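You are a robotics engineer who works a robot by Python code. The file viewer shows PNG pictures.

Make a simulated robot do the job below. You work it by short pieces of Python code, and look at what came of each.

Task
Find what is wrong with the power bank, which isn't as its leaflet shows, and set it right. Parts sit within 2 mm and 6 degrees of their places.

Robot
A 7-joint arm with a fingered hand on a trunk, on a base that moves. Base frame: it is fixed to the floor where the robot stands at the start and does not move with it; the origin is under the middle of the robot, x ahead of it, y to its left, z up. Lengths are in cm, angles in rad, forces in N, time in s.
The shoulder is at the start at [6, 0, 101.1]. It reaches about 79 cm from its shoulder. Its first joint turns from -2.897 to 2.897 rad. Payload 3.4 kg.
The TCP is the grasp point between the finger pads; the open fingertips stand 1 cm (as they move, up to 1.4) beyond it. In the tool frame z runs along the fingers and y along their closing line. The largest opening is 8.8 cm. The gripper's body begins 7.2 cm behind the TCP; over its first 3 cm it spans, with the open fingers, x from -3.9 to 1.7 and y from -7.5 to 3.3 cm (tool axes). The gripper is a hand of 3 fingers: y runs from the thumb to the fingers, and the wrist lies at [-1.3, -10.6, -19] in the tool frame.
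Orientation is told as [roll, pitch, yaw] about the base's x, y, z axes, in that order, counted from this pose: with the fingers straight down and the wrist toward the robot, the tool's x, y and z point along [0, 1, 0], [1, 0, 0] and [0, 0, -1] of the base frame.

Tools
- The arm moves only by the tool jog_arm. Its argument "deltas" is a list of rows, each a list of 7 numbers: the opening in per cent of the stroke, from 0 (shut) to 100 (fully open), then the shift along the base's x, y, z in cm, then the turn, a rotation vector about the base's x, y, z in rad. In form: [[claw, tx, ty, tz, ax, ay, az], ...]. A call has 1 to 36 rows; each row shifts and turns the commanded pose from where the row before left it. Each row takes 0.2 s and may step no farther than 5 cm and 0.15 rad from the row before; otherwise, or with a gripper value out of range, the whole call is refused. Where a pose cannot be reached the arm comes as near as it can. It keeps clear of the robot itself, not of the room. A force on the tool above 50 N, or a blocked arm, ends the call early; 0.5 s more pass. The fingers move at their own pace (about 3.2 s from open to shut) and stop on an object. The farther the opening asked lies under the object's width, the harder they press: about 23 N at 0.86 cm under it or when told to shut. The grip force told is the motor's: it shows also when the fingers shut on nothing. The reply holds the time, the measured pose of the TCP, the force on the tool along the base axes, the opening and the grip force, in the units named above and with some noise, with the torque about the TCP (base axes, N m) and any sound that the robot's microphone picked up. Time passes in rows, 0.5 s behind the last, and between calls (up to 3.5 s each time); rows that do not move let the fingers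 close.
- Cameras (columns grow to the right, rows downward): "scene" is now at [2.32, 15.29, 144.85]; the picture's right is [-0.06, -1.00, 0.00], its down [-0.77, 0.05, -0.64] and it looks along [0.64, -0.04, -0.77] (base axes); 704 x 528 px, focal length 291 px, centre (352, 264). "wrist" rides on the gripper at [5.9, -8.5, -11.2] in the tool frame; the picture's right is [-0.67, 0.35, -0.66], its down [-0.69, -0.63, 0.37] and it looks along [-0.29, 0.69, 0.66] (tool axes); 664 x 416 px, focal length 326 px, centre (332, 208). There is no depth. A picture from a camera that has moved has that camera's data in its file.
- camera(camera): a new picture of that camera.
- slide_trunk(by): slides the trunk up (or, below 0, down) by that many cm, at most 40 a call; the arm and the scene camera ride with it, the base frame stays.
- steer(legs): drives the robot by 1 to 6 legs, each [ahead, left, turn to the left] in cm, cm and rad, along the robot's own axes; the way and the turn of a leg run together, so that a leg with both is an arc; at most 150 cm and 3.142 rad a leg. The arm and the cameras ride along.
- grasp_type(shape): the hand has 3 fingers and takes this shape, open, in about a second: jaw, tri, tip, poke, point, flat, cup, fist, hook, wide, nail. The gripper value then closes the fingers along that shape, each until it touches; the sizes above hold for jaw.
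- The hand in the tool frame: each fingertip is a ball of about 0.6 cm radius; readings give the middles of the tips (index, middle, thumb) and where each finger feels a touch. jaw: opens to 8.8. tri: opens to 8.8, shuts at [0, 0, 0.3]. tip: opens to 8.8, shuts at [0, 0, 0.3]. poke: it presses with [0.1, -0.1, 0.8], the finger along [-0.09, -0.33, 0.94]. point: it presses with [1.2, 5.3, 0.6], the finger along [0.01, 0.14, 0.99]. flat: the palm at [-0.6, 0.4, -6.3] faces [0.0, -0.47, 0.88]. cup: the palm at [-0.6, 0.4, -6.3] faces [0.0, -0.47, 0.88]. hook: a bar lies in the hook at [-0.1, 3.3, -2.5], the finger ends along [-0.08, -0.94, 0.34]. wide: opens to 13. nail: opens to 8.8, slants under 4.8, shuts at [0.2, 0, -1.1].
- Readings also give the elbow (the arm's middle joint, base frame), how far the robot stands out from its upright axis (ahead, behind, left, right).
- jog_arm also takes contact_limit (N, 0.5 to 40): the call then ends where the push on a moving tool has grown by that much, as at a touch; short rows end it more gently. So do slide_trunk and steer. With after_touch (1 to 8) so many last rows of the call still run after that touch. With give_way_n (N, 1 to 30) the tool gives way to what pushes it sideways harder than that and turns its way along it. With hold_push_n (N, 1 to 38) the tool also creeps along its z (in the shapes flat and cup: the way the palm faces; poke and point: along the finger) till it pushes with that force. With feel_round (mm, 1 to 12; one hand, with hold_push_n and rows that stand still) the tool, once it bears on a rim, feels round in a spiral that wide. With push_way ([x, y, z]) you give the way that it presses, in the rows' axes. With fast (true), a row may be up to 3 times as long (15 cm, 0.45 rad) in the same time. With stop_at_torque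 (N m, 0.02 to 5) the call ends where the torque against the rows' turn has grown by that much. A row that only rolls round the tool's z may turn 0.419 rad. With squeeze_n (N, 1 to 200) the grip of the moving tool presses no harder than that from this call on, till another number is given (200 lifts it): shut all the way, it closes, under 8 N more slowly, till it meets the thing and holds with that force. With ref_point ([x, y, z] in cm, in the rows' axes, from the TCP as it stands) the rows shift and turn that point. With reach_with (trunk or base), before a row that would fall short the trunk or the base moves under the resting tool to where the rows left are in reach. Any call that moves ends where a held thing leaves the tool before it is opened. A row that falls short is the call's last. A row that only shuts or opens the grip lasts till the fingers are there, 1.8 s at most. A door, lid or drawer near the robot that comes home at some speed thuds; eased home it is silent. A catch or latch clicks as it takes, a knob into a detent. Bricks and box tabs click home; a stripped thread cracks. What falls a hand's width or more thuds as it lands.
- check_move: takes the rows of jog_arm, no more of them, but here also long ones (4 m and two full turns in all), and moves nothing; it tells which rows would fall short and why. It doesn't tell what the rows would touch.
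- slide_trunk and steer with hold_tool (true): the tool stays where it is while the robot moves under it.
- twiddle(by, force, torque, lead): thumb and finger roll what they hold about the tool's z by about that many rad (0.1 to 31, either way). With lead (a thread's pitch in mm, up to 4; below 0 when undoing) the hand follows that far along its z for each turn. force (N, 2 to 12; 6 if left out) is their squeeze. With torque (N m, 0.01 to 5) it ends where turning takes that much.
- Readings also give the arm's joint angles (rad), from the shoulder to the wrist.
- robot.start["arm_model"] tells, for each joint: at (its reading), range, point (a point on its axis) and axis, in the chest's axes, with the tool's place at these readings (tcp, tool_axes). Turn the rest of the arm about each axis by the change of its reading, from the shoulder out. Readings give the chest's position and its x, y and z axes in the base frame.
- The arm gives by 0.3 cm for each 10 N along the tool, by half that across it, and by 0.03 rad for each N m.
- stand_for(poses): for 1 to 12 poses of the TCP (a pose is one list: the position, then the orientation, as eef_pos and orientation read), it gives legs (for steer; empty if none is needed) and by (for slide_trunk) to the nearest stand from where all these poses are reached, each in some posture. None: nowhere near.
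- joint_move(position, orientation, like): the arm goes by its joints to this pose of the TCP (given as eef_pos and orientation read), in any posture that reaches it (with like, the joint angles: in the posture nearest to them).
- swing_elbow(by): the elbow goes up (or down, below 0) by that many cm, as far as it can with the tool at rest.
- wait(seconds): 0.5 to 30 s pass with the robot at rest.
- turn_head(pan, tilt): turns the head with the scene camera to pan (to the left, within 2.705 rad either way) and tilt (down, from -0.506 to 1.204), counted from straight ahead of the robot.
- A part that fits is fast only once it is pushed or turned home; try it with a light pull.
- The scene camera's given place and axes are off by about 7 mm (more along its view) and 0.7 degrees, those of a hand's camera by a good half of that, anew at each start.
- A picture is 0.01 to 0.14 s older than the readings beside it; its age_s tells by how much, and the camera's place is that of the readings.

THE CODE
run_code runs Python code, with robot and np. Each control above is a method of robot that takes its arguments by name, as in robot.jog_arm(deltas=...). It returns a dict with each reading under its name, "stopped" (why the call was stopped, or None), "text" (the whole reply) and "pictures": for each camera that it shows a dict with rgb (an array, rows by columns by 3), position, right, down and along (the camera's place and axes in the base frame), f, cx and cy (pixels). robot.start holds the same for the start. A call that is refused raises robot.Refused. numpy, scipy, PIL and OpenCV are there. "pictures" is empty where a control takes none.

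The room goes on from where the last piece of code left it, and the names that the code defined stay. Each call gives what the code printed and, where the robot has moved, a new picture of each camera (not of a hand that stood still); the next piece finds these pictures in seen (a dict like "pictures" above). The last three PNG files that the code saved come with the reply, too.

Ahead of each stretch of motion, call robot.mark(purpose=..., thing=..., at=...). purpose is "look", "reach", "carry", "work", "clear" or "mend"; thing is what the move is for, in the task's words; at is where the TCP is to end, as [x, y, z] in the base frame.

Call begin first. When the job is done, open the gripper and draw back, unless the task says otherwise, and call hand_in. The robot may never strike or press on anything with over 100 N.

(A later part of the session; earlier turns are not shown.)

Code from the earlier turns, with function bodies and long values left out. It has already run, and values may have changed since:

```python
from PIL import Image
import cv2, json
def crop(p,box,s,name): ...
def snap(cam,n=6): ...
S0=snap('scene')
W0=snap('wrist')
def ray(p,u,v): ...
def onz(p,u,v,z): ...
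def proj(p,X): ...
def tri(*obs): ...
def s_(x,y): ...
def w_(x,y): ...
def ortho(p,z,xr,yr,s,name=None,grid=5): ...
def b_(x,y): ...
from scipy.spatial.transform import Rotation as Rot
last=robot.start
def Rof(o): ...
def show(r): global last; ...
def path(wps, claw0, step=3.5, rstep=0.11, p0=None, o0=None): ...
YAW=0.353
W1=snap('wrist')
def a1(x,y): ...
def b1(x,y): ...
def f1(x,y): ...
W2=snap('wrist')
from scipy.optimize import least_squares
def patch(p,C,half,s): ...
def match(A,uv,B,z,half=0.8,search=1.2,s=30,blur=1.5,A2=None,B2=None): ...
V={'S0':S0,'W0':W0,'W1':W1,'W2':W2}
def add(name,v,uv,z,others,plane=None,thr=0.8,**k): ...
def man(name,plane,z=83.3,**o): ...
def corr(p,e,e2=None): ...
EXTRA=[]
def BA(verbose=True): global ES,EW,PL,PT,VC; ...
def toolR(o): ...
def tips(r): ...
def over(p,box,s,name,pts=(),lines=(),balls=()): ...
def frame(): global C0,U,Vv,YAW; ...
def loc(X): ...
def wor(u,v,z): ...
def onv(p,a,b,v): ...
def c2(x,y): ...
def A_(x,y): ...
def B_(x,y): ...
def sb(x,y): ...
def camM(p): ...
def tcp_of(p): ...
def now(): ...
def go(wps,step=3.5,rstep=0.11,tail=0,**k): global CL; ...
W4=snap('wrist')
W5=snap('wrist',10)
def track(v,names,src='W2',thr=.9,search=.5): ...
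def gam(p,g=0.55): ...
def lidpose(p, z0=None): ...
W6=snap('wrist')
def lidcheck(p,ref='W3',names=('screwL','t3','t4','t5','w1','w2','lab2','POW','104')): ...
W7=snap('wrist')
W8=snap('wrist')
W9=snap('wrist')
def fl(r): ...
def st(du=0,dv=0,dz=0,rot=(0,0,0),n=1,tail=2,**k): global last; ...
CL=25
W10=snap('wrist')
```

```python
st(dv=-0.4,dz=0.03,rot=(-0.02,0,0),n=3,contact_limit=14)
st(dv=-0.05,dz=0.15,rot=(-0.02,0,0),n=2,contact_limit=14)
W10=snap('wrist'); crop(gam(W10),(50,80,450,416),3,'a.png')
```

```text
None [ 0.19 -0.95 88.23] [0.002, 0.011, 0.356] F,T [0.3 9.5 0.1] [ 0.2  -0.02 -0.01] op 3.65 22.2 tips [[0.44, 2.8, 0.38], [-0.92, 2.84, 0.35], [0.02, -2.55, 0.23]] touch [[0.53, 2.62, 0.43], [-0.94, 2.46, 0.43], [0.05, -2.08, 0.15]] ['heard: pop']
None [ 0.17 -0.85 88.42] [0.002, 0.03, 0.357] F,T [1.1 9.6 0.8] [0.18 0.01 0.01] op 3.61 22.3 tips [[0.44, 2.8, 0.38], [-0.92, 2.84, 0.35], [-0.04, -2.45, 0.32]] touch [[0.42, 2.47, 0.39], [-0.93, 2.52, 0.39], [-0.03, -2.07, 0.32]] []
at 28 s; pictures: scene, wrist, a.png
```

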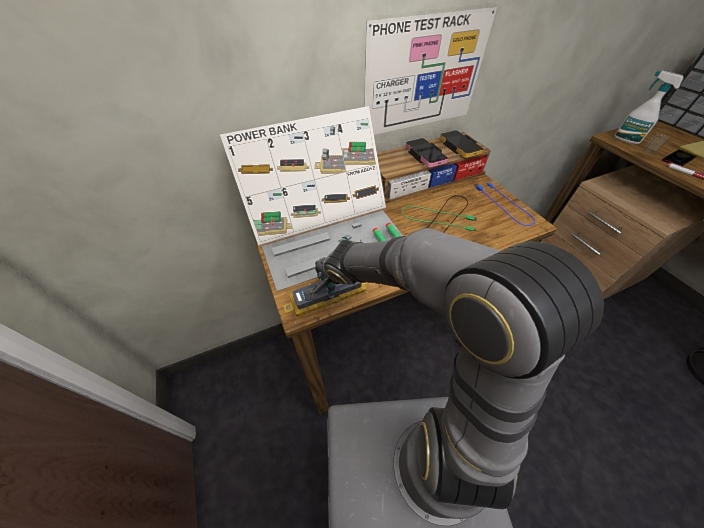

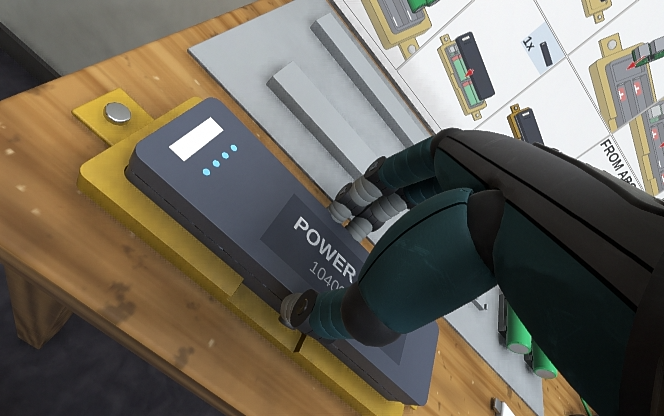

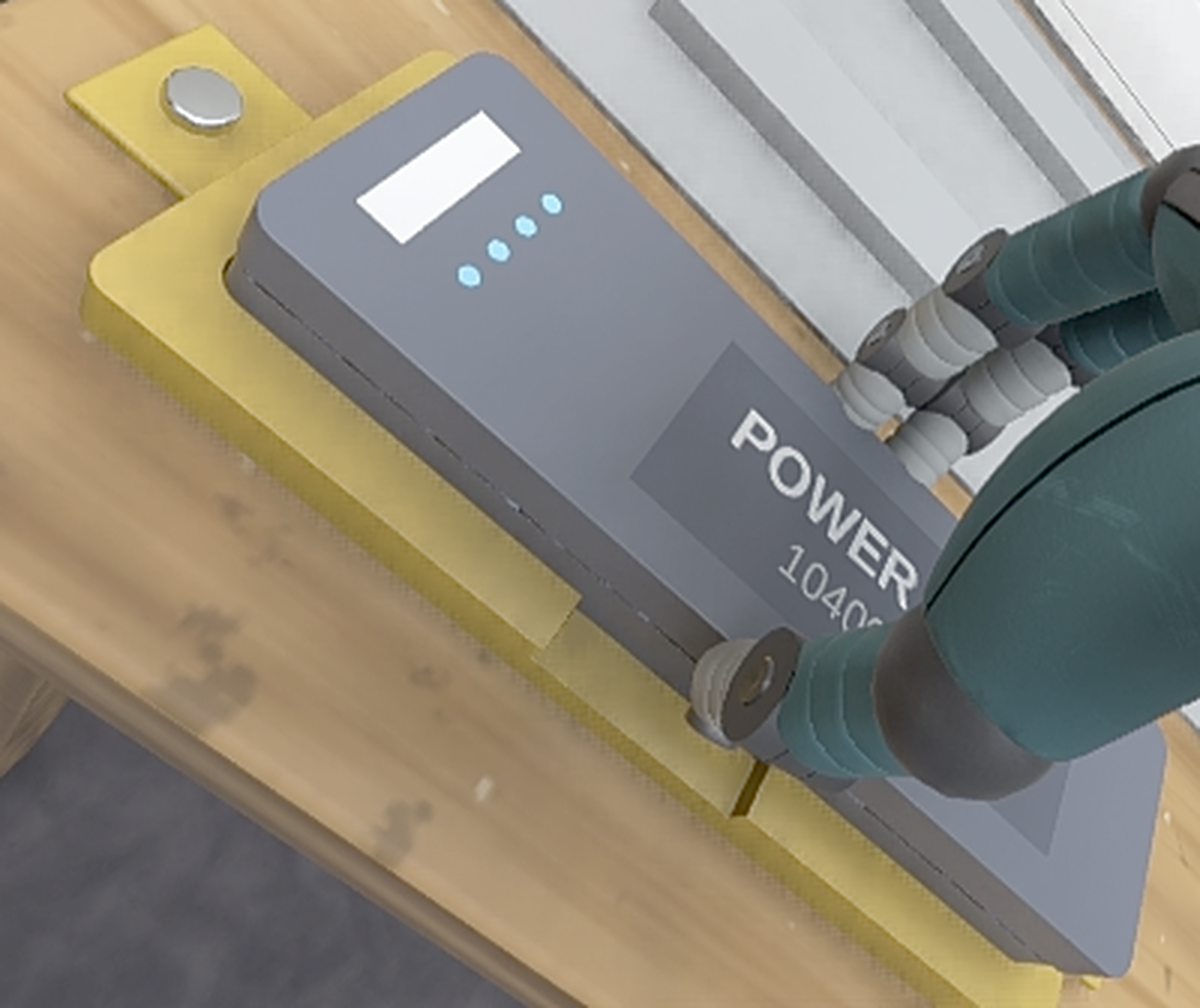

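```python
st(dv=0.62,dz=0.25,rot=(0.02,0,0),n=3,tail=0,squeeze_n=12)
st(dv=0.08,dz=0.5,rot=(0.02,0,0),n=2,contact_limit=8)
W11=snap('wrist'); crop(gam(W11),(50,80,450,416),3,'a.png')
```

```text
None [ 6.000e-02 -6.000e-01  8.838e+01] [-0.004, 0.019, 0.357] F,T [ 0.4 -0.  -0.3] [-0.   -0.04  0.01] op 3.89 12.1 tips [[0.49, 2.59, 0.25], [-0.91, 2.66, 0.27], [-0.06, -2.69, 0.26]] touch [[0.4, 2.15, 0.27], [-0.85, 2.22, 0.3], [0.0, -2.41, 0.25]] []
None [ 0.19 -0.55 88.95] [0.001, 0.003, 0.357] F,T [0.  0.1 0.1] [-0.05 -0.01 -0.04] op 3.89 12.3 tips [[0.49, 2.59, 0.25], [-0.91, 2.66, 0.27], [-0.06, -2.69, 0.26]] touch [[0.47, 2.26, 0.31], [-0.84, 2.08, 0.3], [-0.02, -2.4, 0.31]] []
at 30 s; pictures: scene, wrist, a.png
```

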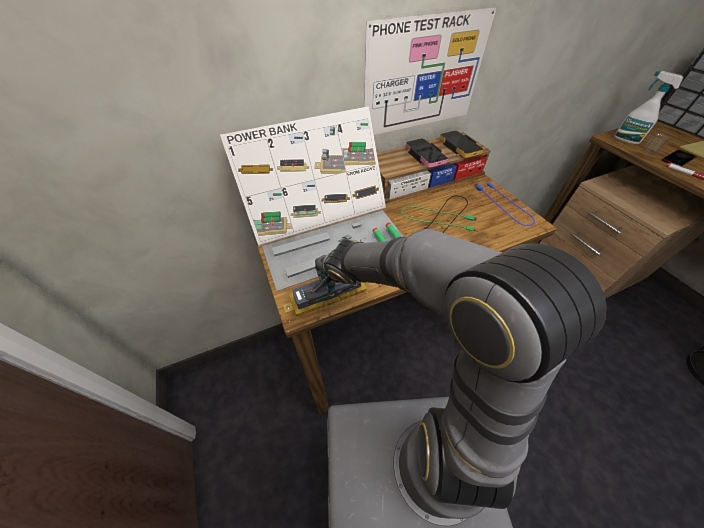

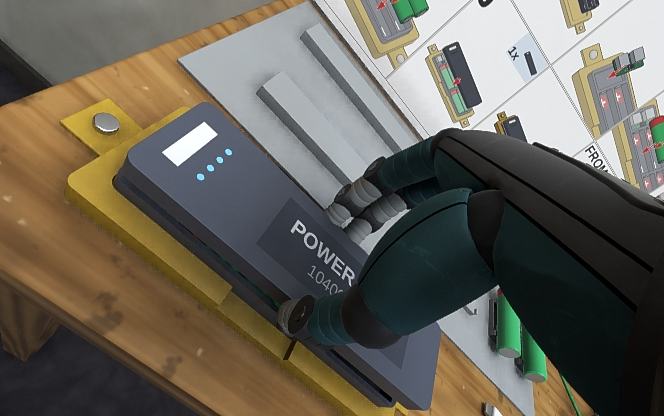

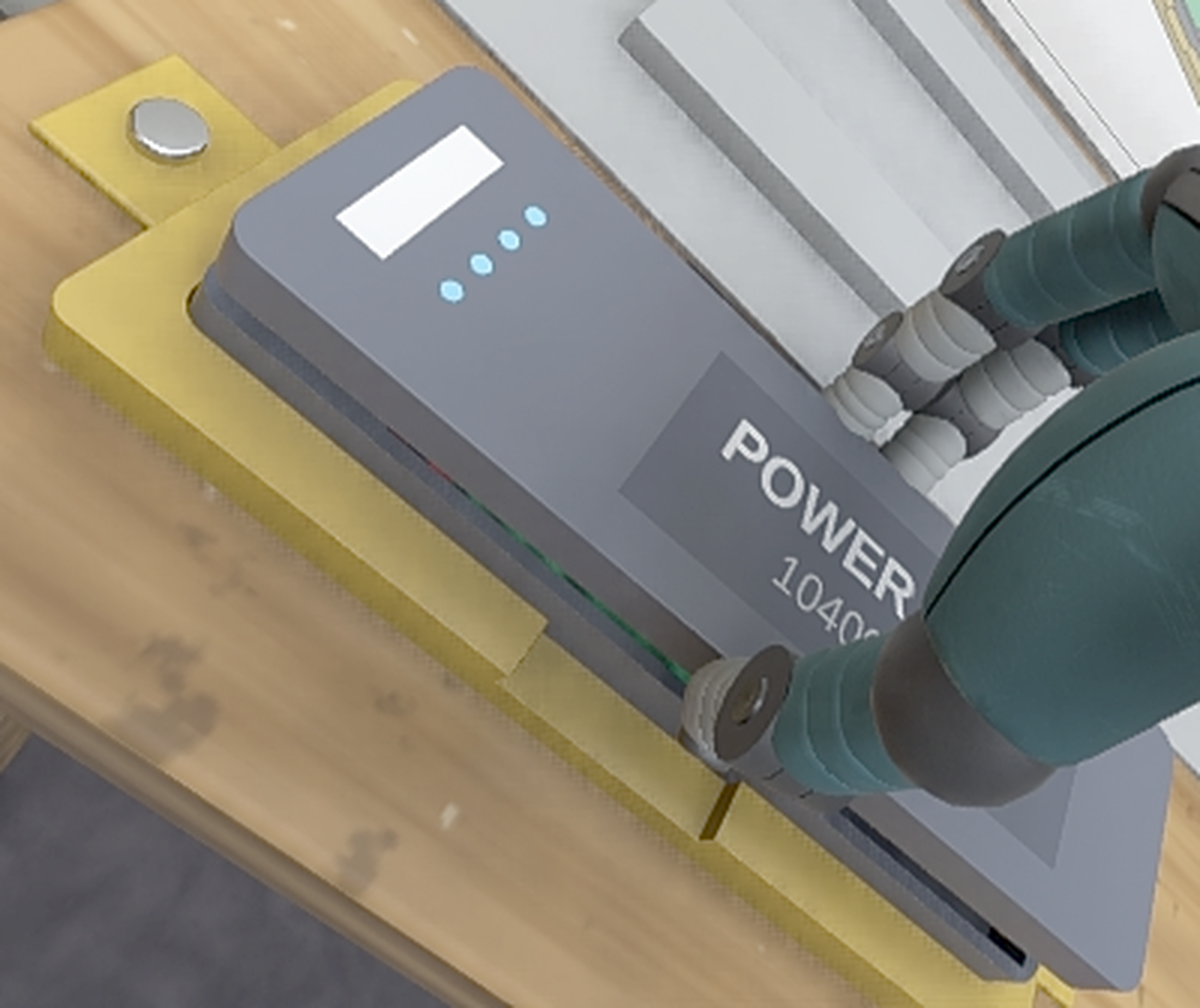

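```python
CT=np.array([5.92,-8.46,-11.19])
EXTRA[:]=[lambda e,pl,pt:((pt['screwL']+pt['screwR'])[:2]/2-[43.90,18.34])/0.05, lambda e,pl,pt:(pl['lid']-88.05)/0.12]
BA(False); frame()
R1=np.mean([onz(*A_(*q),PL['mat']+1.0) for q in [(92,427),(206,331),(665,952),(727,840)]],0); print(loc(R1))
LN=['w1','w2','lab1','lab2','POW','104']
def lidpose(p,guess):
    # guess: shift of the lid from its home; gives shift and turn (bank axes)
    q=corr(p,EW); q2=dict(q); q2['position']=q['position']-guess; X=[];uv=[]
    src=VC['W3']
    pts=[PT[k] for k in LN]+[onz(src,204,176,PL['lid']),onz(src,231,151,PL['lid']),onz(src,402,369,PL['lid'])]
    for P_ in pts:
        m,sc=match(src,proj(src,P_),q2,PL['lid'],half=.5,search=.9)
        if sc>.9: X.append(P_); uv.append(m)
    X=np.array(X);uv=np.array(uv); c=wor(0,0,PL['lid']); B=np.stack([U,Vv,[0,0,1]],1)
    f=lambda x:(proj(q,c+B@x[:3]+Rot.from_rotvec(B@x[3:]).apply(X-c))-uv).ravel()
    s=least_squares(f,np.r_[B.T@guess,0,0,0],loss='soft_l1',f_scale=.4)
    t,o=tcp_of(p); print('lid',s.x[:3].round(2),s.x[3:].round(3),'n',len(X),'rms',s.fun.std().round(2),'| tcp',loc(t),o.round(3),'| lid top - tcp',(s.x[:3]+[0,0,PL['lid']]-loc(t)).round(2))
    return s.x
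for w,dz in [(W4,0),(W5,2.5),(W6,0),(W7,0),(W8,.6),(W9,.3),(W11,.7)]: lidpose(w,np.array([0,0,dz]))
T=R1.copy(); T[2]=89.3
robot.mark(purpose='carry',thing='power bank lid',at=[T[0],T[1],86.5])
go([(wor(0,0,91),(0,0,YAW),CL,1.0),(wor(-0.5,2.5,91.5),(0,0,YAW),CL),(wor(-1.7,8.5,90.8),(0,0,YAW),CL),(T,(0,0,YAW),CL,1.5)],step=2.6,tail=2)
W12=snap('wrist'); S12=snap('scene'); lidpose(W12,tcp_of(W12)[0]-wor(0,0,88.2))
crop(gam(S12,.7),(270,240,390,330),10,'a.png')
```

```text
cost 28.270323682719248 268 
ES [ 0.2047 -0.3605 -2.0554  0.0062  0.0028  0.006 ] 
EW [-0.1074  0.3252  0.3519 -0.0007  0.0025 -0.0012] [0.0908 0.0826 0.0971 0.0028 0.0015 0.0014] 
 {'lid': np.float64(88.08), 'mat': np.float64(85.23), 'screw': np.float64(85.49), 'table': np.float64(85.05)} [0.11 0.14 0.14 0.12]
frame [43.91 18.35  0.  ] 0.3493
[-2.02 10.28 86.23]
lid [-0.02  0.04  0.01] [-0.002 -0.002  0.001] n 9 rms 0.09 | tcp [-5.000e-02  1.400e-01  8.777e+01] [-0.001  0.001  0.355] | lid top - tcp [ 0.03 -0.1   0.32]
lid [ 0.05 -0.13  2.52] [-0.009  0.013 -0.002] n 9 rms 0.04 | tcp [2.000e-02 5.000e-02 9.034e+01] [0.001 0.002 0.356] | lid top - tcp [ 0.03 -0.18  0.26]
lid [0.05 0.02 0.02] [-0.    -0.002 -0.   ] n 9 rms 0.07 | tcp [1.000e-02 2.600e-01 8.779e+01] [-0.002  0.002  0.357] | lid top - tcp [ 0.04 -0.24  0.31]
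lid [ 0.03 -0.01  0.05] [-0.    -0.001 -0.002] n 9 rms 0.07 | tcp [1.000e-02 2.000e-02 8.806e+01] [-0.002  0.001  0.357] | lid top - tcp [ 0.02 -0.03  0.07]
lid [-0.01  0.08  0.78] [ 0.007  0.033 -0.002] n 9 rms 0.08 | tcp [-4.000e-02  1.100e-01  8.881e+01] [ 0.    -0.     0.356] | lid top - tcp [ 0.03 -0.03  0.05]
lid [-0.01 -0.05  0.42] [ 0.004 -0.008 -0.006] n 9 rms 0.1 | tcp [-0.000e+00 -2.000e-02  8.847e+01] [-0.     0.001  0.359] | lid top - tcp [-0.01 -0.03  0.03]
lid [-0.04 -0.17  0.86] [ 0.017 -0.027  0.001] n 9 rms 0.13 | tcp [-1.000e-02 -1.200e-01  8.889e+01] [0.003 0.003 0.358] | lid top - tcp [-0.03 -0.05  0.05]
{'stopped': None, 'clock': 32.5, 'eef_pos': [52.82, 23.71, 89.35], 'orientation': [-0.003, -0.005, 0.352], 'ft_force': [-0.8, -0.1, 0.3], 'ft_torque': [-0.01, -0.01, 0.03], 'opening': 3.89, 'finger_force': 11.9, 'fingertips': [[0.49, 2.59, 0.25], [-0.94, 2.57, 0.32], [0.07, -2.7, 0.32]]}
   mean force: [0.64, 0.19, -0.4]
   touch: [[0.48, 2.33, 0.3], [-0.86, 2.24, 0.41], [0.12, -2.31, 0.3]]
lid [-2.08 10.23  1.26] [ 0.015 -0.009 -0.018] n 9 rms 0.18 | tcp [-2.02 10.27 89.29] [-0.002 -0.003  0.348] | lid top - tcp [-0.06 -0.04  0.05]
at 33 s; pictures: scene, wrist, a.png
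```

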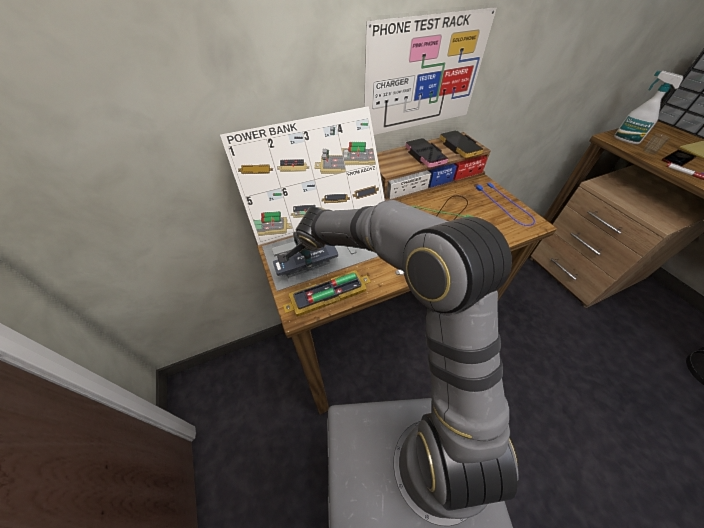

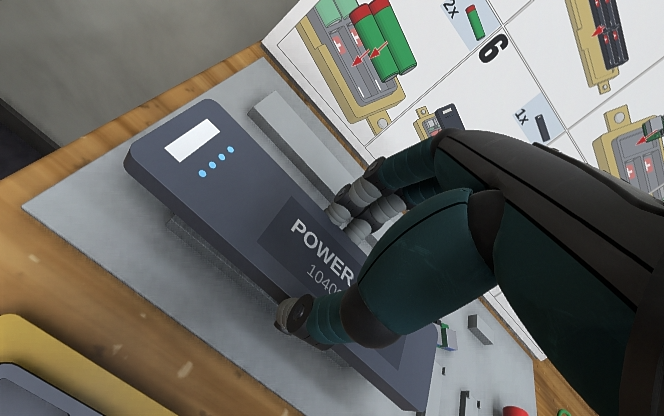

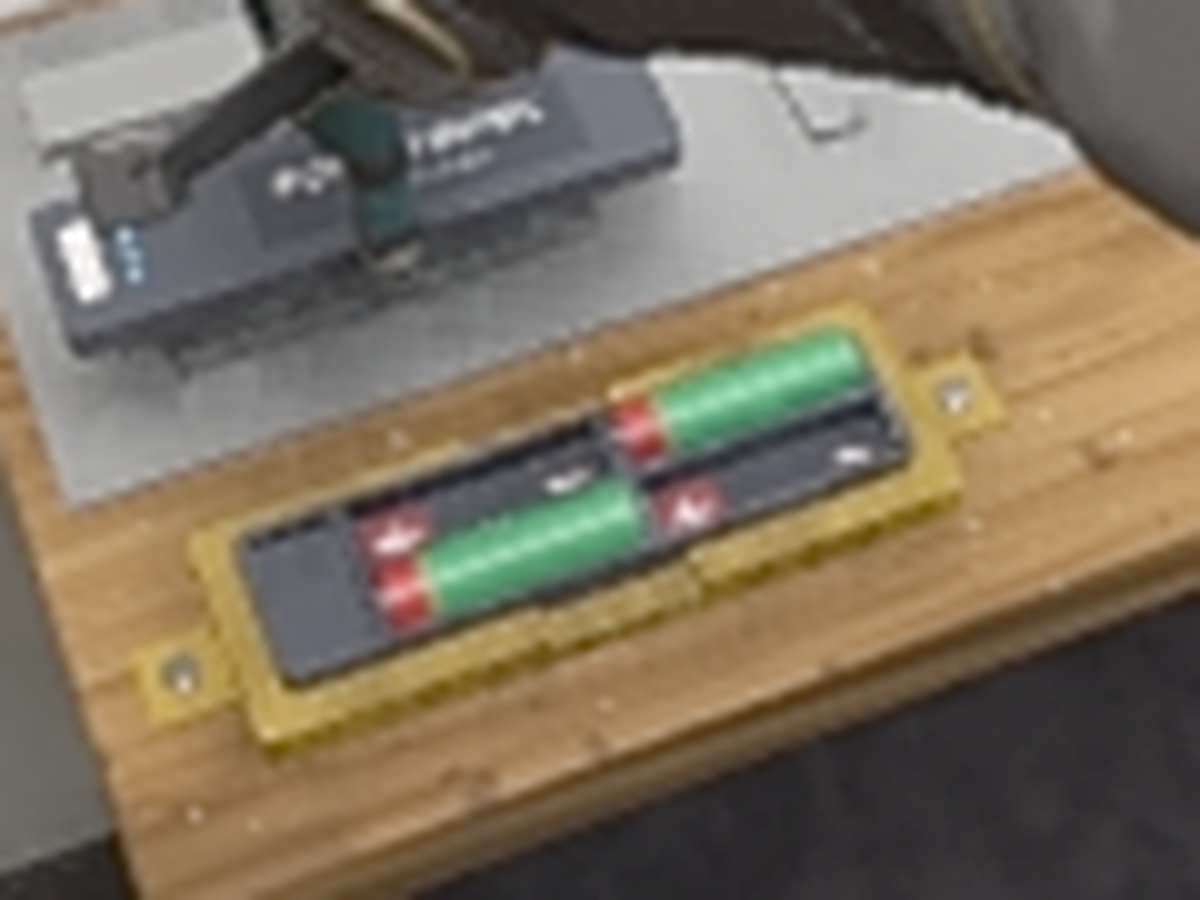

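```python
def mosaic(items,name,h=520):
    ims=[]
    for p,box,rot in items:
        im=Image.fromarray(p['rgb']).crop(box); s=h/im.height
        ims.append(im.resize((int(im.width*s),h),Image.LANCZOS).rotate(rot,resample=Image.BICUBIC))
    M=Image.new('RGB',(sum(i.width for i in ims),h)); x=0
    for i in ims: M.paste(i,(x,0)); x+=i.width
    M.save(name)
mosaic([(W12,(420,300,510,390),0),(W0,(0,10,100,110),0),(S0,(330,215,375,260),0)],'a.png')
mosaic([(W2,(545,45,664,164),55),(W5,(545,45,664,164),55)],'b.png',800)
mosaic([(W1,(565,80,610,125),55),(W1,(505,90,555,140),55),(gam(W12),(0,300,180,416),0)],'c.png',450)
```

```text
at 33 s; pictures: a.png, b.png, c.png
```

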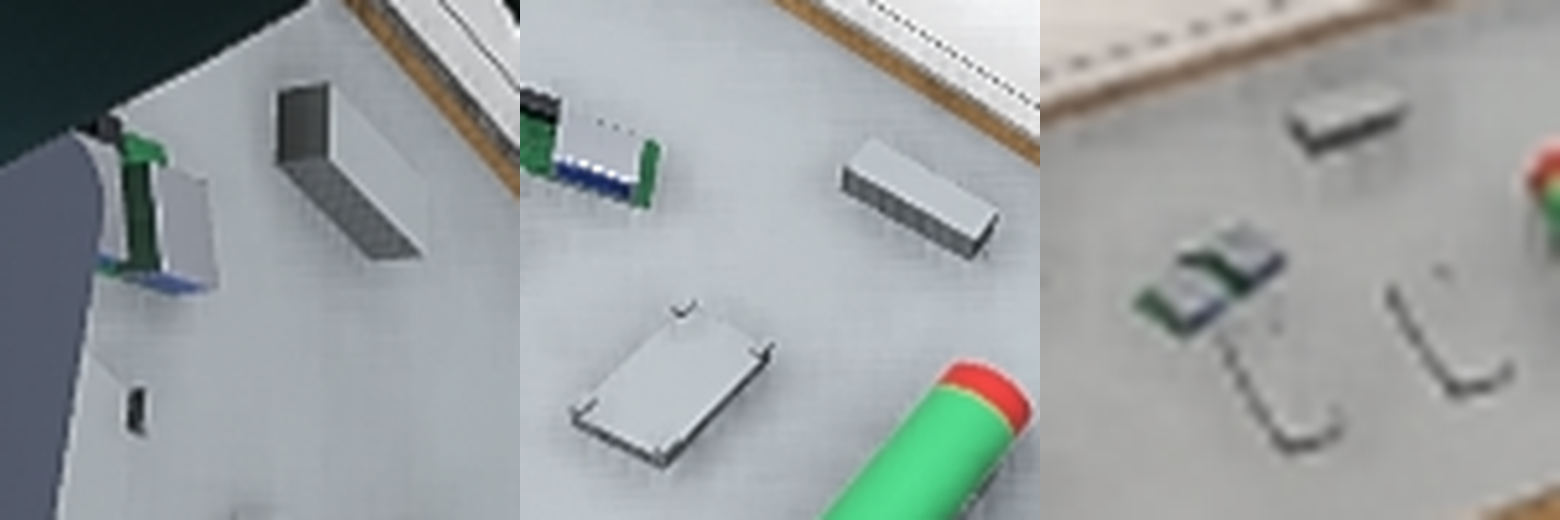

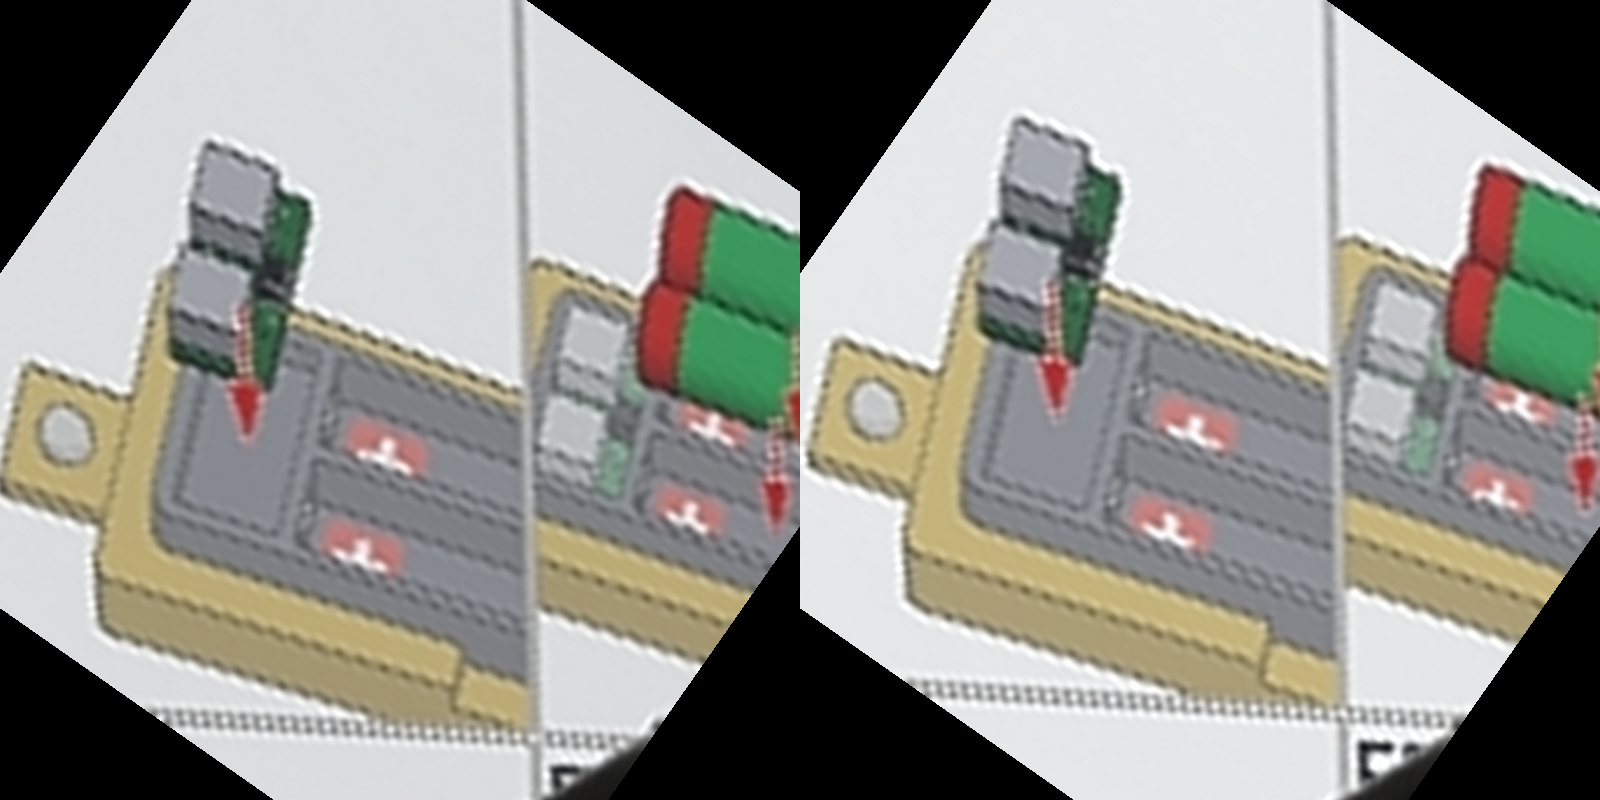

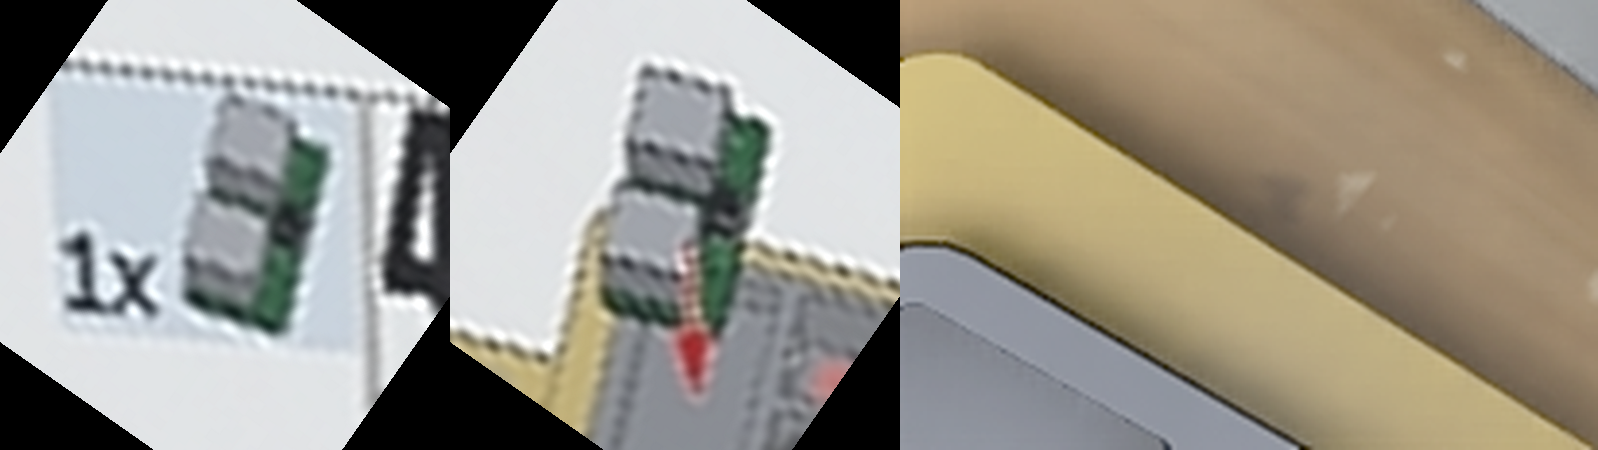

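```python
r=show(robot.jog_arm(deltas=[[CL,0,0,-0.5,0,0,0]]*3+[[CL,0,0,-0.15,0,0,0]]*11,contact_limit=2.5))
W13=snap('wrist'); lidpose(W13,tcp_of(W13)[0]-wor(0,0,88.05))
crop(gam(W13),(50,60,520,416),2.5,'a.png')
```

```text
{'stopped': None, 'clock': 35.7, 'eef_pos': [52.87, 23.75, 86.44], 'orientation': [-0.003, -0.005, 0.352], 'ft_force': [-0.3, 0.3, 1.2], 'ft_torque': [-0.01, 0.01, 0.0], 'opening': 3.89, 'finger_force': 12.2, 'fingertips': [[0.49, 2.59, 0.25], [-0.94, 2.57, 0.32], [0.07, -2.7, 0.32]]}
   touch: [[0.43, 2.28, 0.33], [-0.83, 2.18, 0.44], [0.14, -2.38, 0.33]]
lid [-2.07 10.31 -1.5 ] [ 0.015 -0.002 -0.019] n 9 rms 0.14 | tcp [-2.02 10.34 86.51] [-0.003 -0.004  0.349] | lid top - tcp [-0.05 -0.03  0.07]
at 36 s; pictures: scene, wrist, a.png
```

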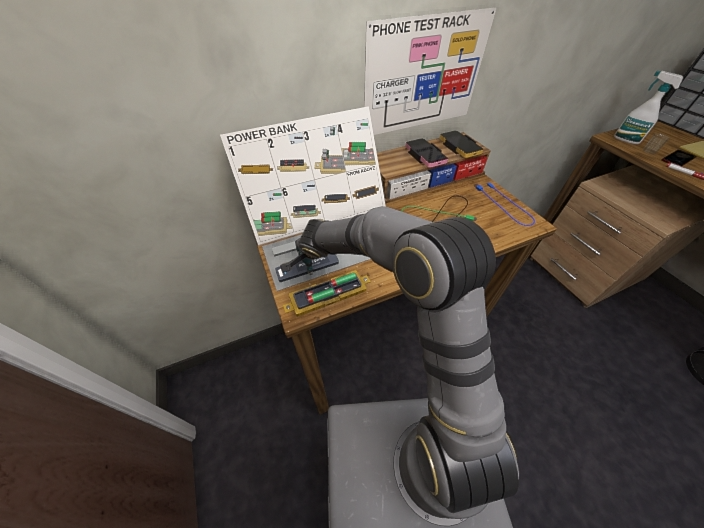

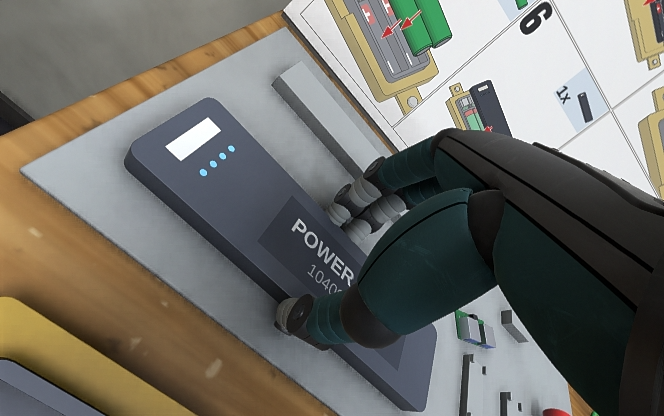

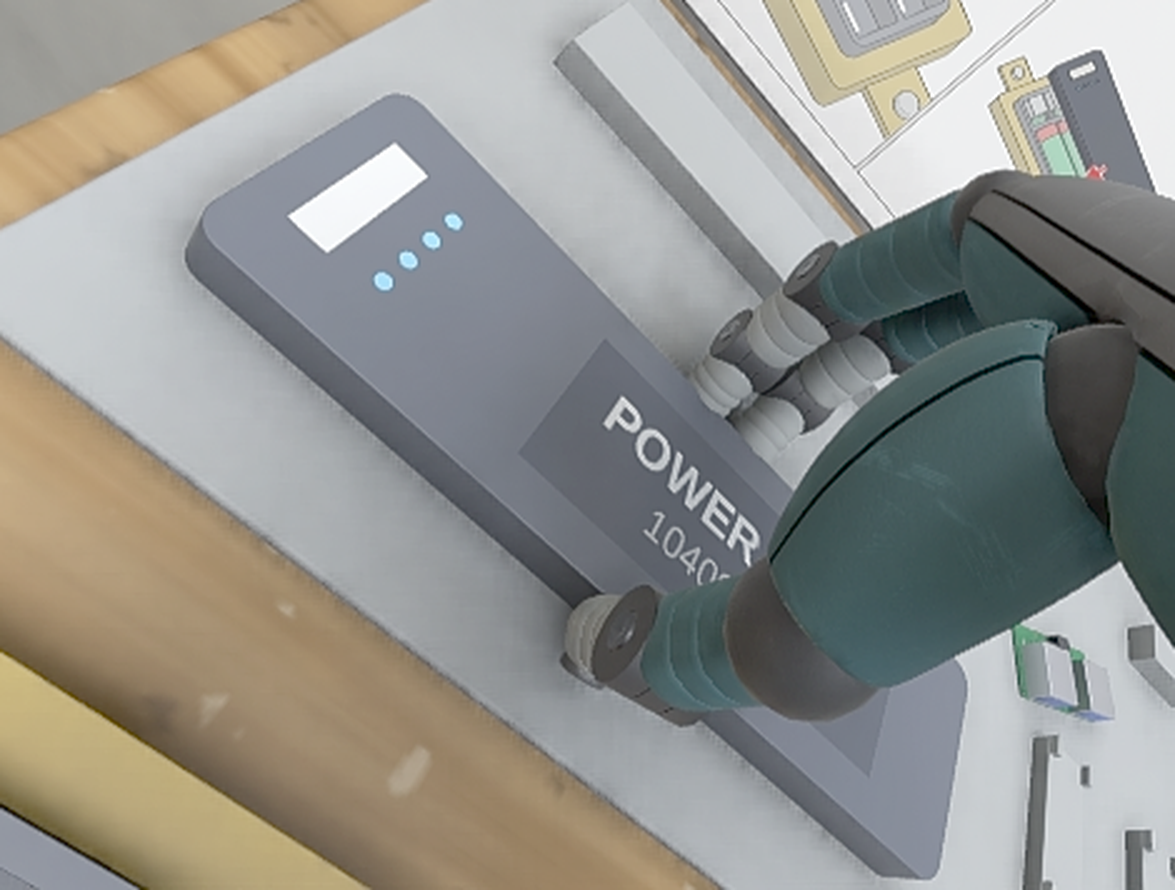

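```python
W13=snap('wrist',12)
V['W12']=W12;V['W13']=W13;VC['W12']=corr(W12,EW);VC['W13']=corr(W13,EW)
crop(W13,(445,300,505,360),16,'a.png')
def orthoL(p,z,ur,vr,s,name=None,grid=1):
    us=np.arange(ur[0],ur[1],1/s); vs=np.arange(vr[1],vr[0],-1/s)
    Vg,Ug=np.meshgrid(vs,us,indexing='ij')
    X=C0+Ug[...,None]*U+Vg[...,None]*Vv+np.array([0,0,z])
    uv=proj(p,X).astype(np.float32)-0.5
    im=cv2.remap(p['rgb'],uv[...,0],uv[...,1],cv2.INTER_CUBIC); o=im.copy()
    if grid:
        for v in np.arange(np.ceil(vr[0]/grid)*grid,vr[1],grid):
            r=int(round((vr[1]-v)*s)); cv2.line(im,(0,r),(im.shape[1],r),(0,255,255),1)
        for u in np.arange(np.ceil(ur[0]/grid)*grid,ur[1],grid):
            c=int(round((u-ur[0])*s)); cv2.line(im,(c,0),(c,im.shape[0]),(0,255,255),1)
        im=cv2.addWeighted(im,.4,o,.6,0)
        for v in np.arange(np.ceil(vr[0]/grid)*grid,vr[1],grid): cv2.putText(im,'%g'%v,(2,int((vr[1]-v)*s)-2),0,.5,(255,0,255),1)
        for u in np.arange(np.ceil(ur[0]/grid)*grid,ur[1],grid): cv2.putText(im,'%g'%u,(int((u-ur[0])*s)+2,14),0,.5,(255,0,255),1)
    if name: Image.fromarray(im).save(name)
    return im
Image.fromarray(np.hstack([orthoL(VC[v],86.0,(8,15),(14,21),70) for v in ['W13','W0','S0']])).save('b.png')
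Image.fromarray(np.hstack([orthoL(VC[v],85.38,(8,15),(14,21),70) for v in ['W13','W0','W1']])).save('c.png')
```

```text
at 36 s; pictures: a.png, b.png, c.png
```

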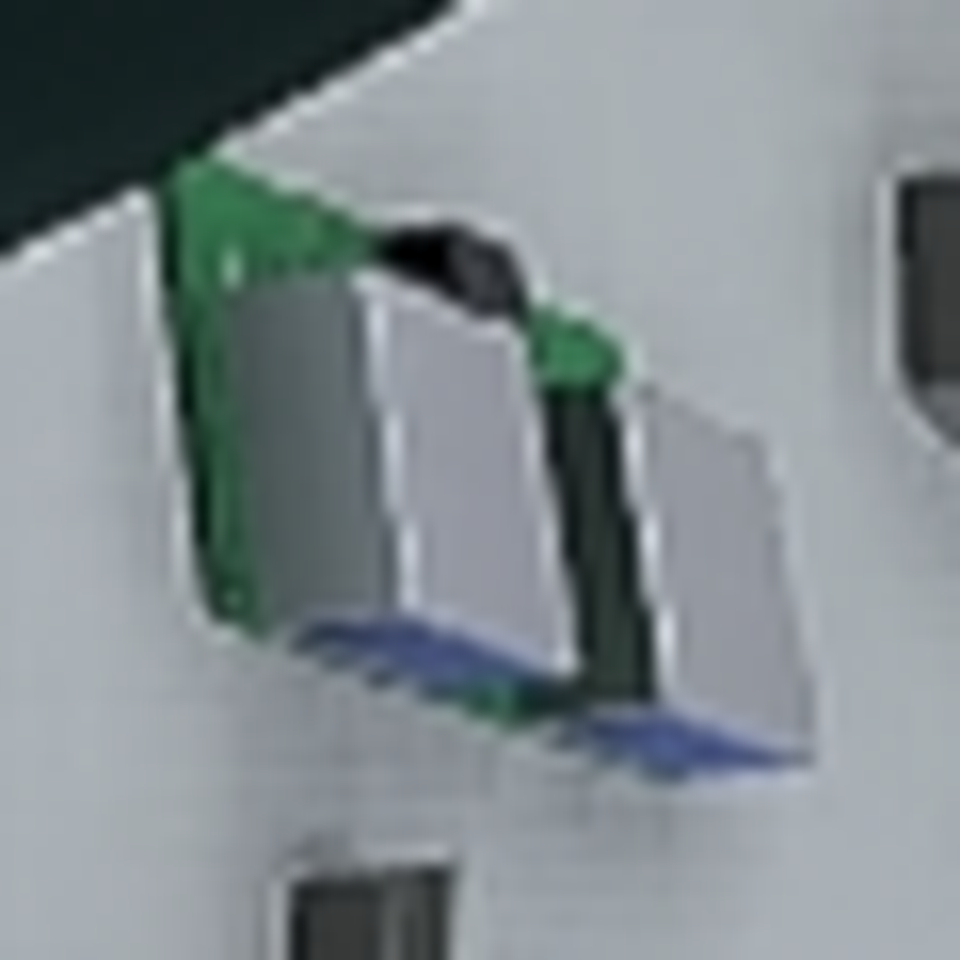

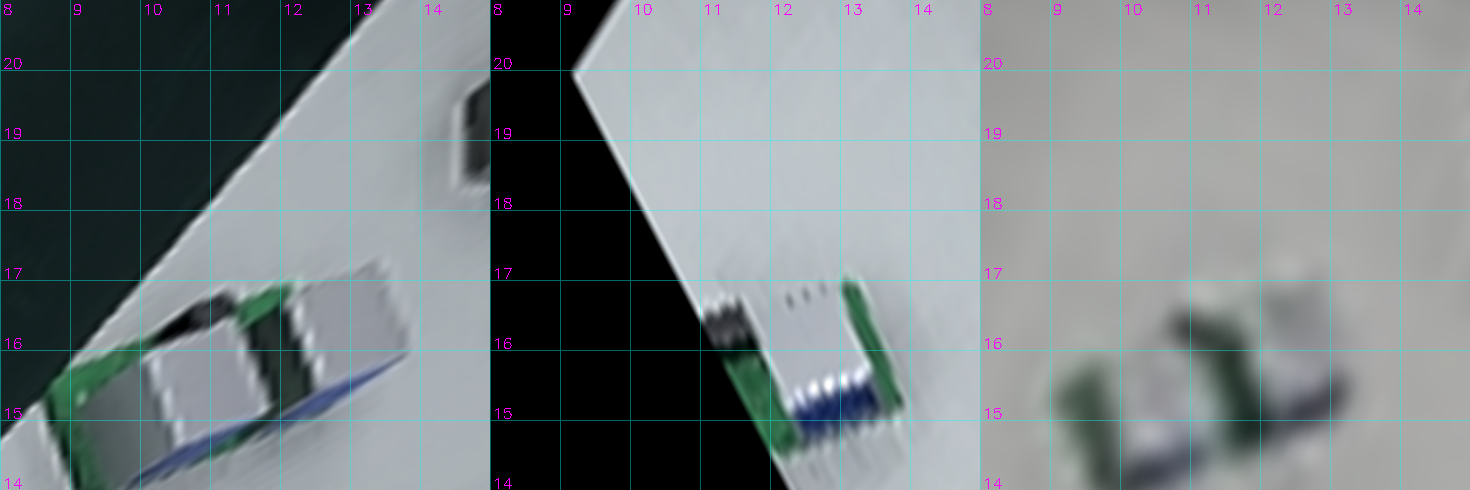

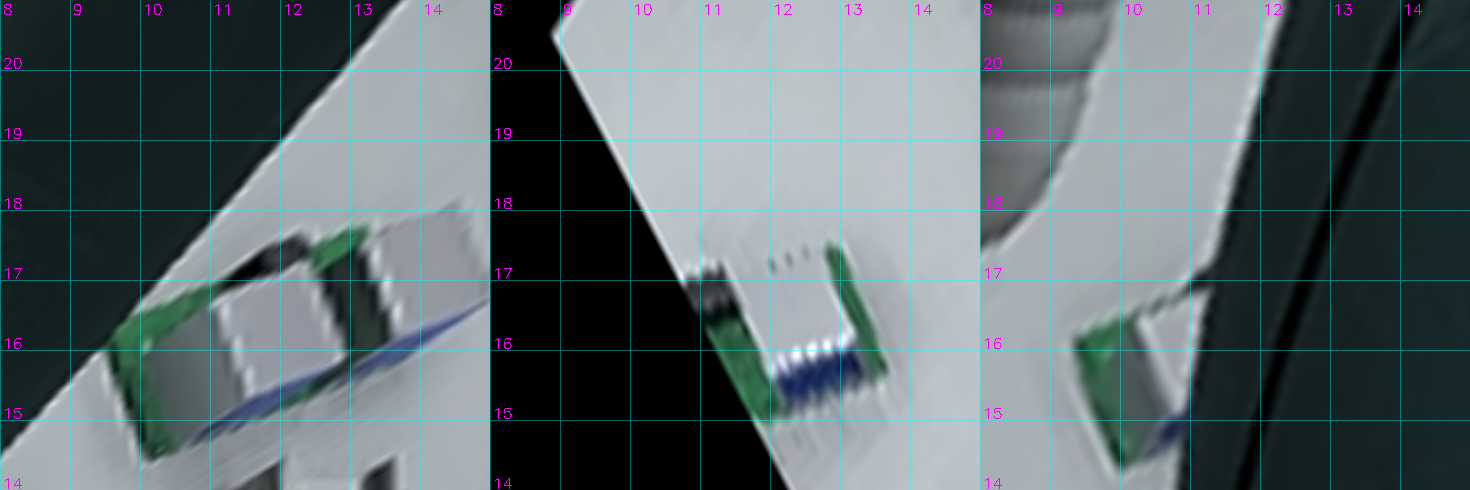

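```python
p0,o0=now()
def chk(wps):
    rows=path(wps,60,step=8,rstep=.3,p0=p0,o0=o0); print(len(rows),robot.check_move(deltas=rows)['text'],'\n')
yb=YAW+np.radians(111.5)
chk([(wor(-2,10.3,90),(0,0,YAW),60),(wor(11.7,15.5,92),(0,0,yb),60),(wor(11.7,15.5,86.2),(0,0,yb),60),(wor(11.7,15.5,91),(0,0,yb),60),(wor(-7.3,0,91),(0,0,YAW),60),(wor(-7.3,0,87.7),(0,0,YAW),60)])
chk([(wor(-2,10.3,90),(0,0,YAW),60),(wor(11.7,15.5,92),(0,0,yb-np.pi),60),(wor(11.7,15.5,86.2),(0,0,yb-np.pi),60),(wor(11.7,15.5,91),(0,0,yb-np.pi),60),(wor(-7.3,0,91),(0,0,YAW-np.pi),60),(wor(-7.3,0,87.7),(0,0,YAW-np.pi),60)])
print(loc(PT['c1end']),loc(PT['c2end']))
chk([(wor(-2,10.3,90),(0,0,YAW),60),(wor(25,12,92),(0,0,YAW-1.57),60),(wor(25,12,87),(0,0,YAW-1.57),60)])
print(last['joint angles'])
```

```text
18 would fall short: row 7, 8, 9, 10, 11 (row 7: the arm is stretched; short by 2.2 cm and 0.279 rad; another posture of the arm reaches the last pose; with reach_with the robot looks for a place from which the rows are in reach)
fingertips at the last pose, as now bent (base frame): [[43.6, 26.6, 87.2], [44.1, 25.3, 87.1], [38.8, 24.4, 87.2]] 

15 would fall short: row 12, 13, 14, 15 (row 12: joint 6 at its end (1 is at the shoulder); short by 1.6 cm and 0.14 rad; another posture of the arm reaches the last pose; with reach_with the robot looks for a place from which the rows are in reach)
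fingertips at the last pose, as now bent (base frame): [[39.0, 23.8, 87.2], [38.6, 25.2, 87.1], [43.9, 26.0, 87.2]] 

[20.77  8.38 86.7 ] [25.38  8.8  86.71]
8 every row is in reach
fingertips at the last pose, as now bent (base frame): [[65.1, -3.3, 86.4], [63.7, -3.8, 86.3], [62.9, 1.5, 86.4]] 

[-0.14, 0.536, 0.4, 1.749, -0.838, 0.332, 0.796]
at 36 s; pictures: scene, wrist
```

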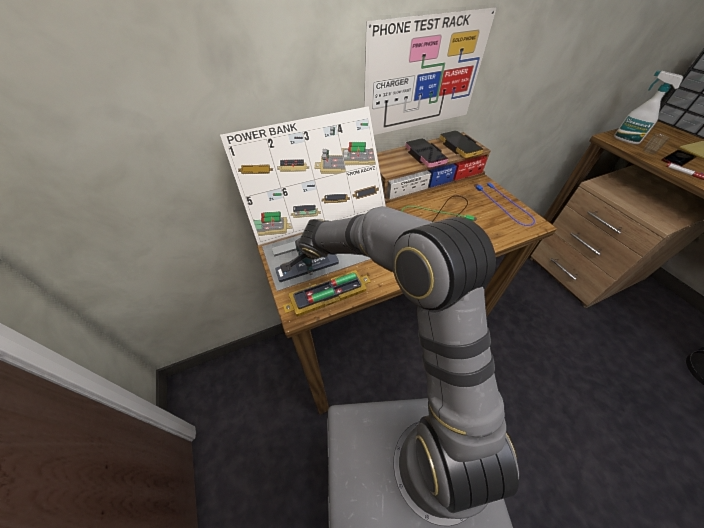

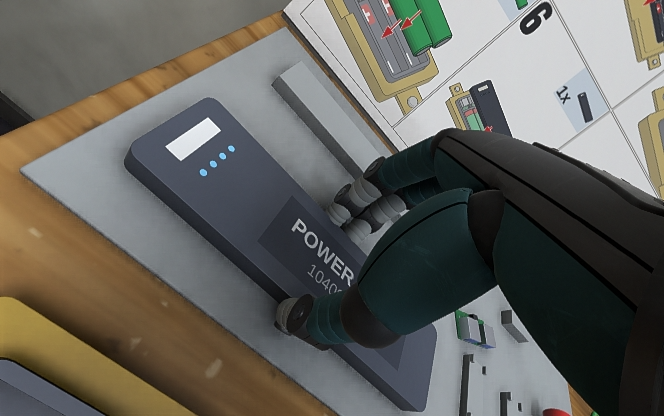

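```python
AM=robot.start['arm_model']
def fk(q,chest=(-0.12,0.1,101.0)):
    R=np.eye(3);t=np.zeros(3);pts=[]
    for i in range(7):
        a=np.array(AM['axis'][i]);p=np.array(AM['point'][i]); pts.append(R@p+t+chest)
        Ri=Rot.from_rotvec(a*(q[i]-AM['at'][i])).as_matrix(); t=R@(p-Ri@p)+t; R=R@Ri
    return R@np.array(AM['tcp'])+t+chest, R@np.array(AM['tool_axes']).T, np.array(pts)
print(fk(last['joint angles'])[0],last['eef_pos'])
lo,hi=np.array(AM['range']).T
def ik(P_,o,q0,chest):
    Rt=toolR(o)
    def f(q):
        p,R,_=fk(q,chest); return np.r_[p-P_,30*Rot.from_matrix(R@Rt.T).as_rotvec(),0.05*(q-q0)]
    s=least_squares(f,np.clip(q0,lo+1e-3,hi-1e-3),bounds=(lo,hi)); return s.x,np.linalg.norm(s.fun[:6])
for ch in [(-.1,.1,101),(-.1,.1,106),(-.1,.1,111)]:
    q=np.array(last['joint angles']); print(ch)
    for P_,y in [(wor(5,13,91),-.2),(wor(11.7,15.5,86.2),yb-np.pi),(wor(4,9,91),-1.6),(wor(-3,4,91),-2.3),(wor(-7.3,0,91),YAW-np.pi),(wor(-7.3,0,87.7),YAW-np.pi)]:
        q,e=ik(P_,(0,0,y),q,np.array(ch)); print(q.round(2),round(e,2),fk(q,np.array(ch))[2][[3,5]].round(0).tolist())
po=lambda P_,y:[*map(float,P_),0,0,float(y)]
print(robot.stand_for(poses=[po(wor(11.7,15.5,86.2),yb),po(wor(11.7,15.5,91),yb),po(wor(-7.3,0,87.7),YAW),po(wor(5,-1,87.5),YAW)]))
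print(robot.stand_for(poses=[po(wor(11.7,15.5,86.2),yb-np.pi),po(wor(-7.3,0,87.7),YAW-np.pi),po(wor(-7.3,0,91),YAW-np.pi)]))
print('leg',onz(VC['S0'],322,410,0),onz(VC['S0'],462,343,0))
```

```text
[52.86237075 23.75384167 86.36215583] [52.87, 23.75, 86.44]
(-0.1, 0.1, 101)
[-0.24  0.55  0.25  1.52 -0.83  0.69  1.17] 0.0 [[22.0, 5.0, 121.0], [47.0, 19.0, 110.0]]
[-0.33  0.9   0.09  1.08 -0.79  1.07  1.6 ] 0.0 [[27.0, 8.0, 114.0], [55.0, 20.0, 105.0]]
[-0.52  0.98  0.07  0.79 -0.59  1.75  2.17] 0.0 [[26.0, 12.0, 113.0], [53.0, 28.0, 110.0]]
[-0.68  1.04 -0.24  0.7  -0.    2.01  2.79] 0.89 [[25.0, 15.0, 111.0], [52.0, 31.0, 110.0]]
[-1.05  1.03 -0.97  1.05  0.73  2.01  3.  ] 1.86 [[20.0, 19.0, 113.0], [50.0, 29.0, 110.0]]
[-1.04  1.14 -1.    1.    0.82  2.01  3.  ] 0.93 [[21.0, 20.0, 110.0], [50.0, 29.0, 107.0]]
(-0.1, 0.1, 106)
[-0.3   0.63  0.17  1.56 -0.91  0.59  1.29] 0.0 [[23.0, 6.0, 125.0], [47.0, 19.0, 110.0]]
[-0.36  0.99  0.05  1.09 -0.8   0.98  1.66] 0.0 [[28.0, 9.0, 117.0], [55.0, 20.0, 105.0]]
[-0.52  1.03  0.04  0.86 -0.56  1.64  2.23] 0.0 [[27.0, 12.0, 116.0], [53.0, 28.0, 110.0]]
[-0.56  1.16  0.09  0.64 -0.24  1.98  2.9 ] 0.0 [[27.0, 14.0, 113.0], [53.0, 31.0, 110.0]]
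[-1.04  1.19 -1.03  0.98  0.87  2.01  3.  ] 0.54 [[21.0, 20.0, 114.0], [51.0, 30.0, 110.0]]
[-1.03  1.3  -1.08  0.94  0.96  2.    3.  ] 0.0 [[22.0, 20.0, 112.0], [51.0, 30.0, 107.0]]
(-0.1, 0.1, 111)
[-0.38  0.73  0.06  1.57 -0.98  0.48  1.42] 0.0 [[24.0, 8.0, 128.0], [47.0, 19.0, 110.0]]
[-0.38  1.1   0.    1.07 -0.8   0.91  1.72] 0.0 [[29.0, 9.0, 120.0], [55.0, 20.0, 105.0]]
[-0.54  1.12  0.01  0.87 -0.54  1.55  2.27] 0.0 [[27.0, 13.0, 119.0], [53.0, 28.0, 110.0]]
[-0.56  1.23  0.08  0.66 -0.22  1.88  2.91] 0.0 [[28.0, 14.0, 116.0], [53.0, 31.0, 110.0]]
[-1.03  1.33 -1.06  0.94  0.97  1.97  3.  ] 0.0 [[22.0, 21.0, 116.0], [51.0, 30.0, 110.0]]
[-1.02  1.4  -1.06  0.92  1.02  1.93  3.  ] 0.0 [[22.0, 21.0, 114.0], [51.0, 30.0, 107.0]]
{'stopped': None, 'text': 'legs: [[30.0, -15.0, 0.0]]\nby: -10.0', 'legs': [[30.0, -15.0, 0.0]], 'by': -10.0, 'pictures': {}}
{'stopped': None, 'text': 'legs: [[7.5, 7.5, 0.0]]\nby: 0.0', 'legs': [[7.5, 7.5, 0.0]], 'by': 0.0, 'pictures': {}}
leg [37.73508827 26.76287511  0.        ] [ 65.58971584 -48.31674017   0.        ]
at 36 s; pictures: scene, wrist
```

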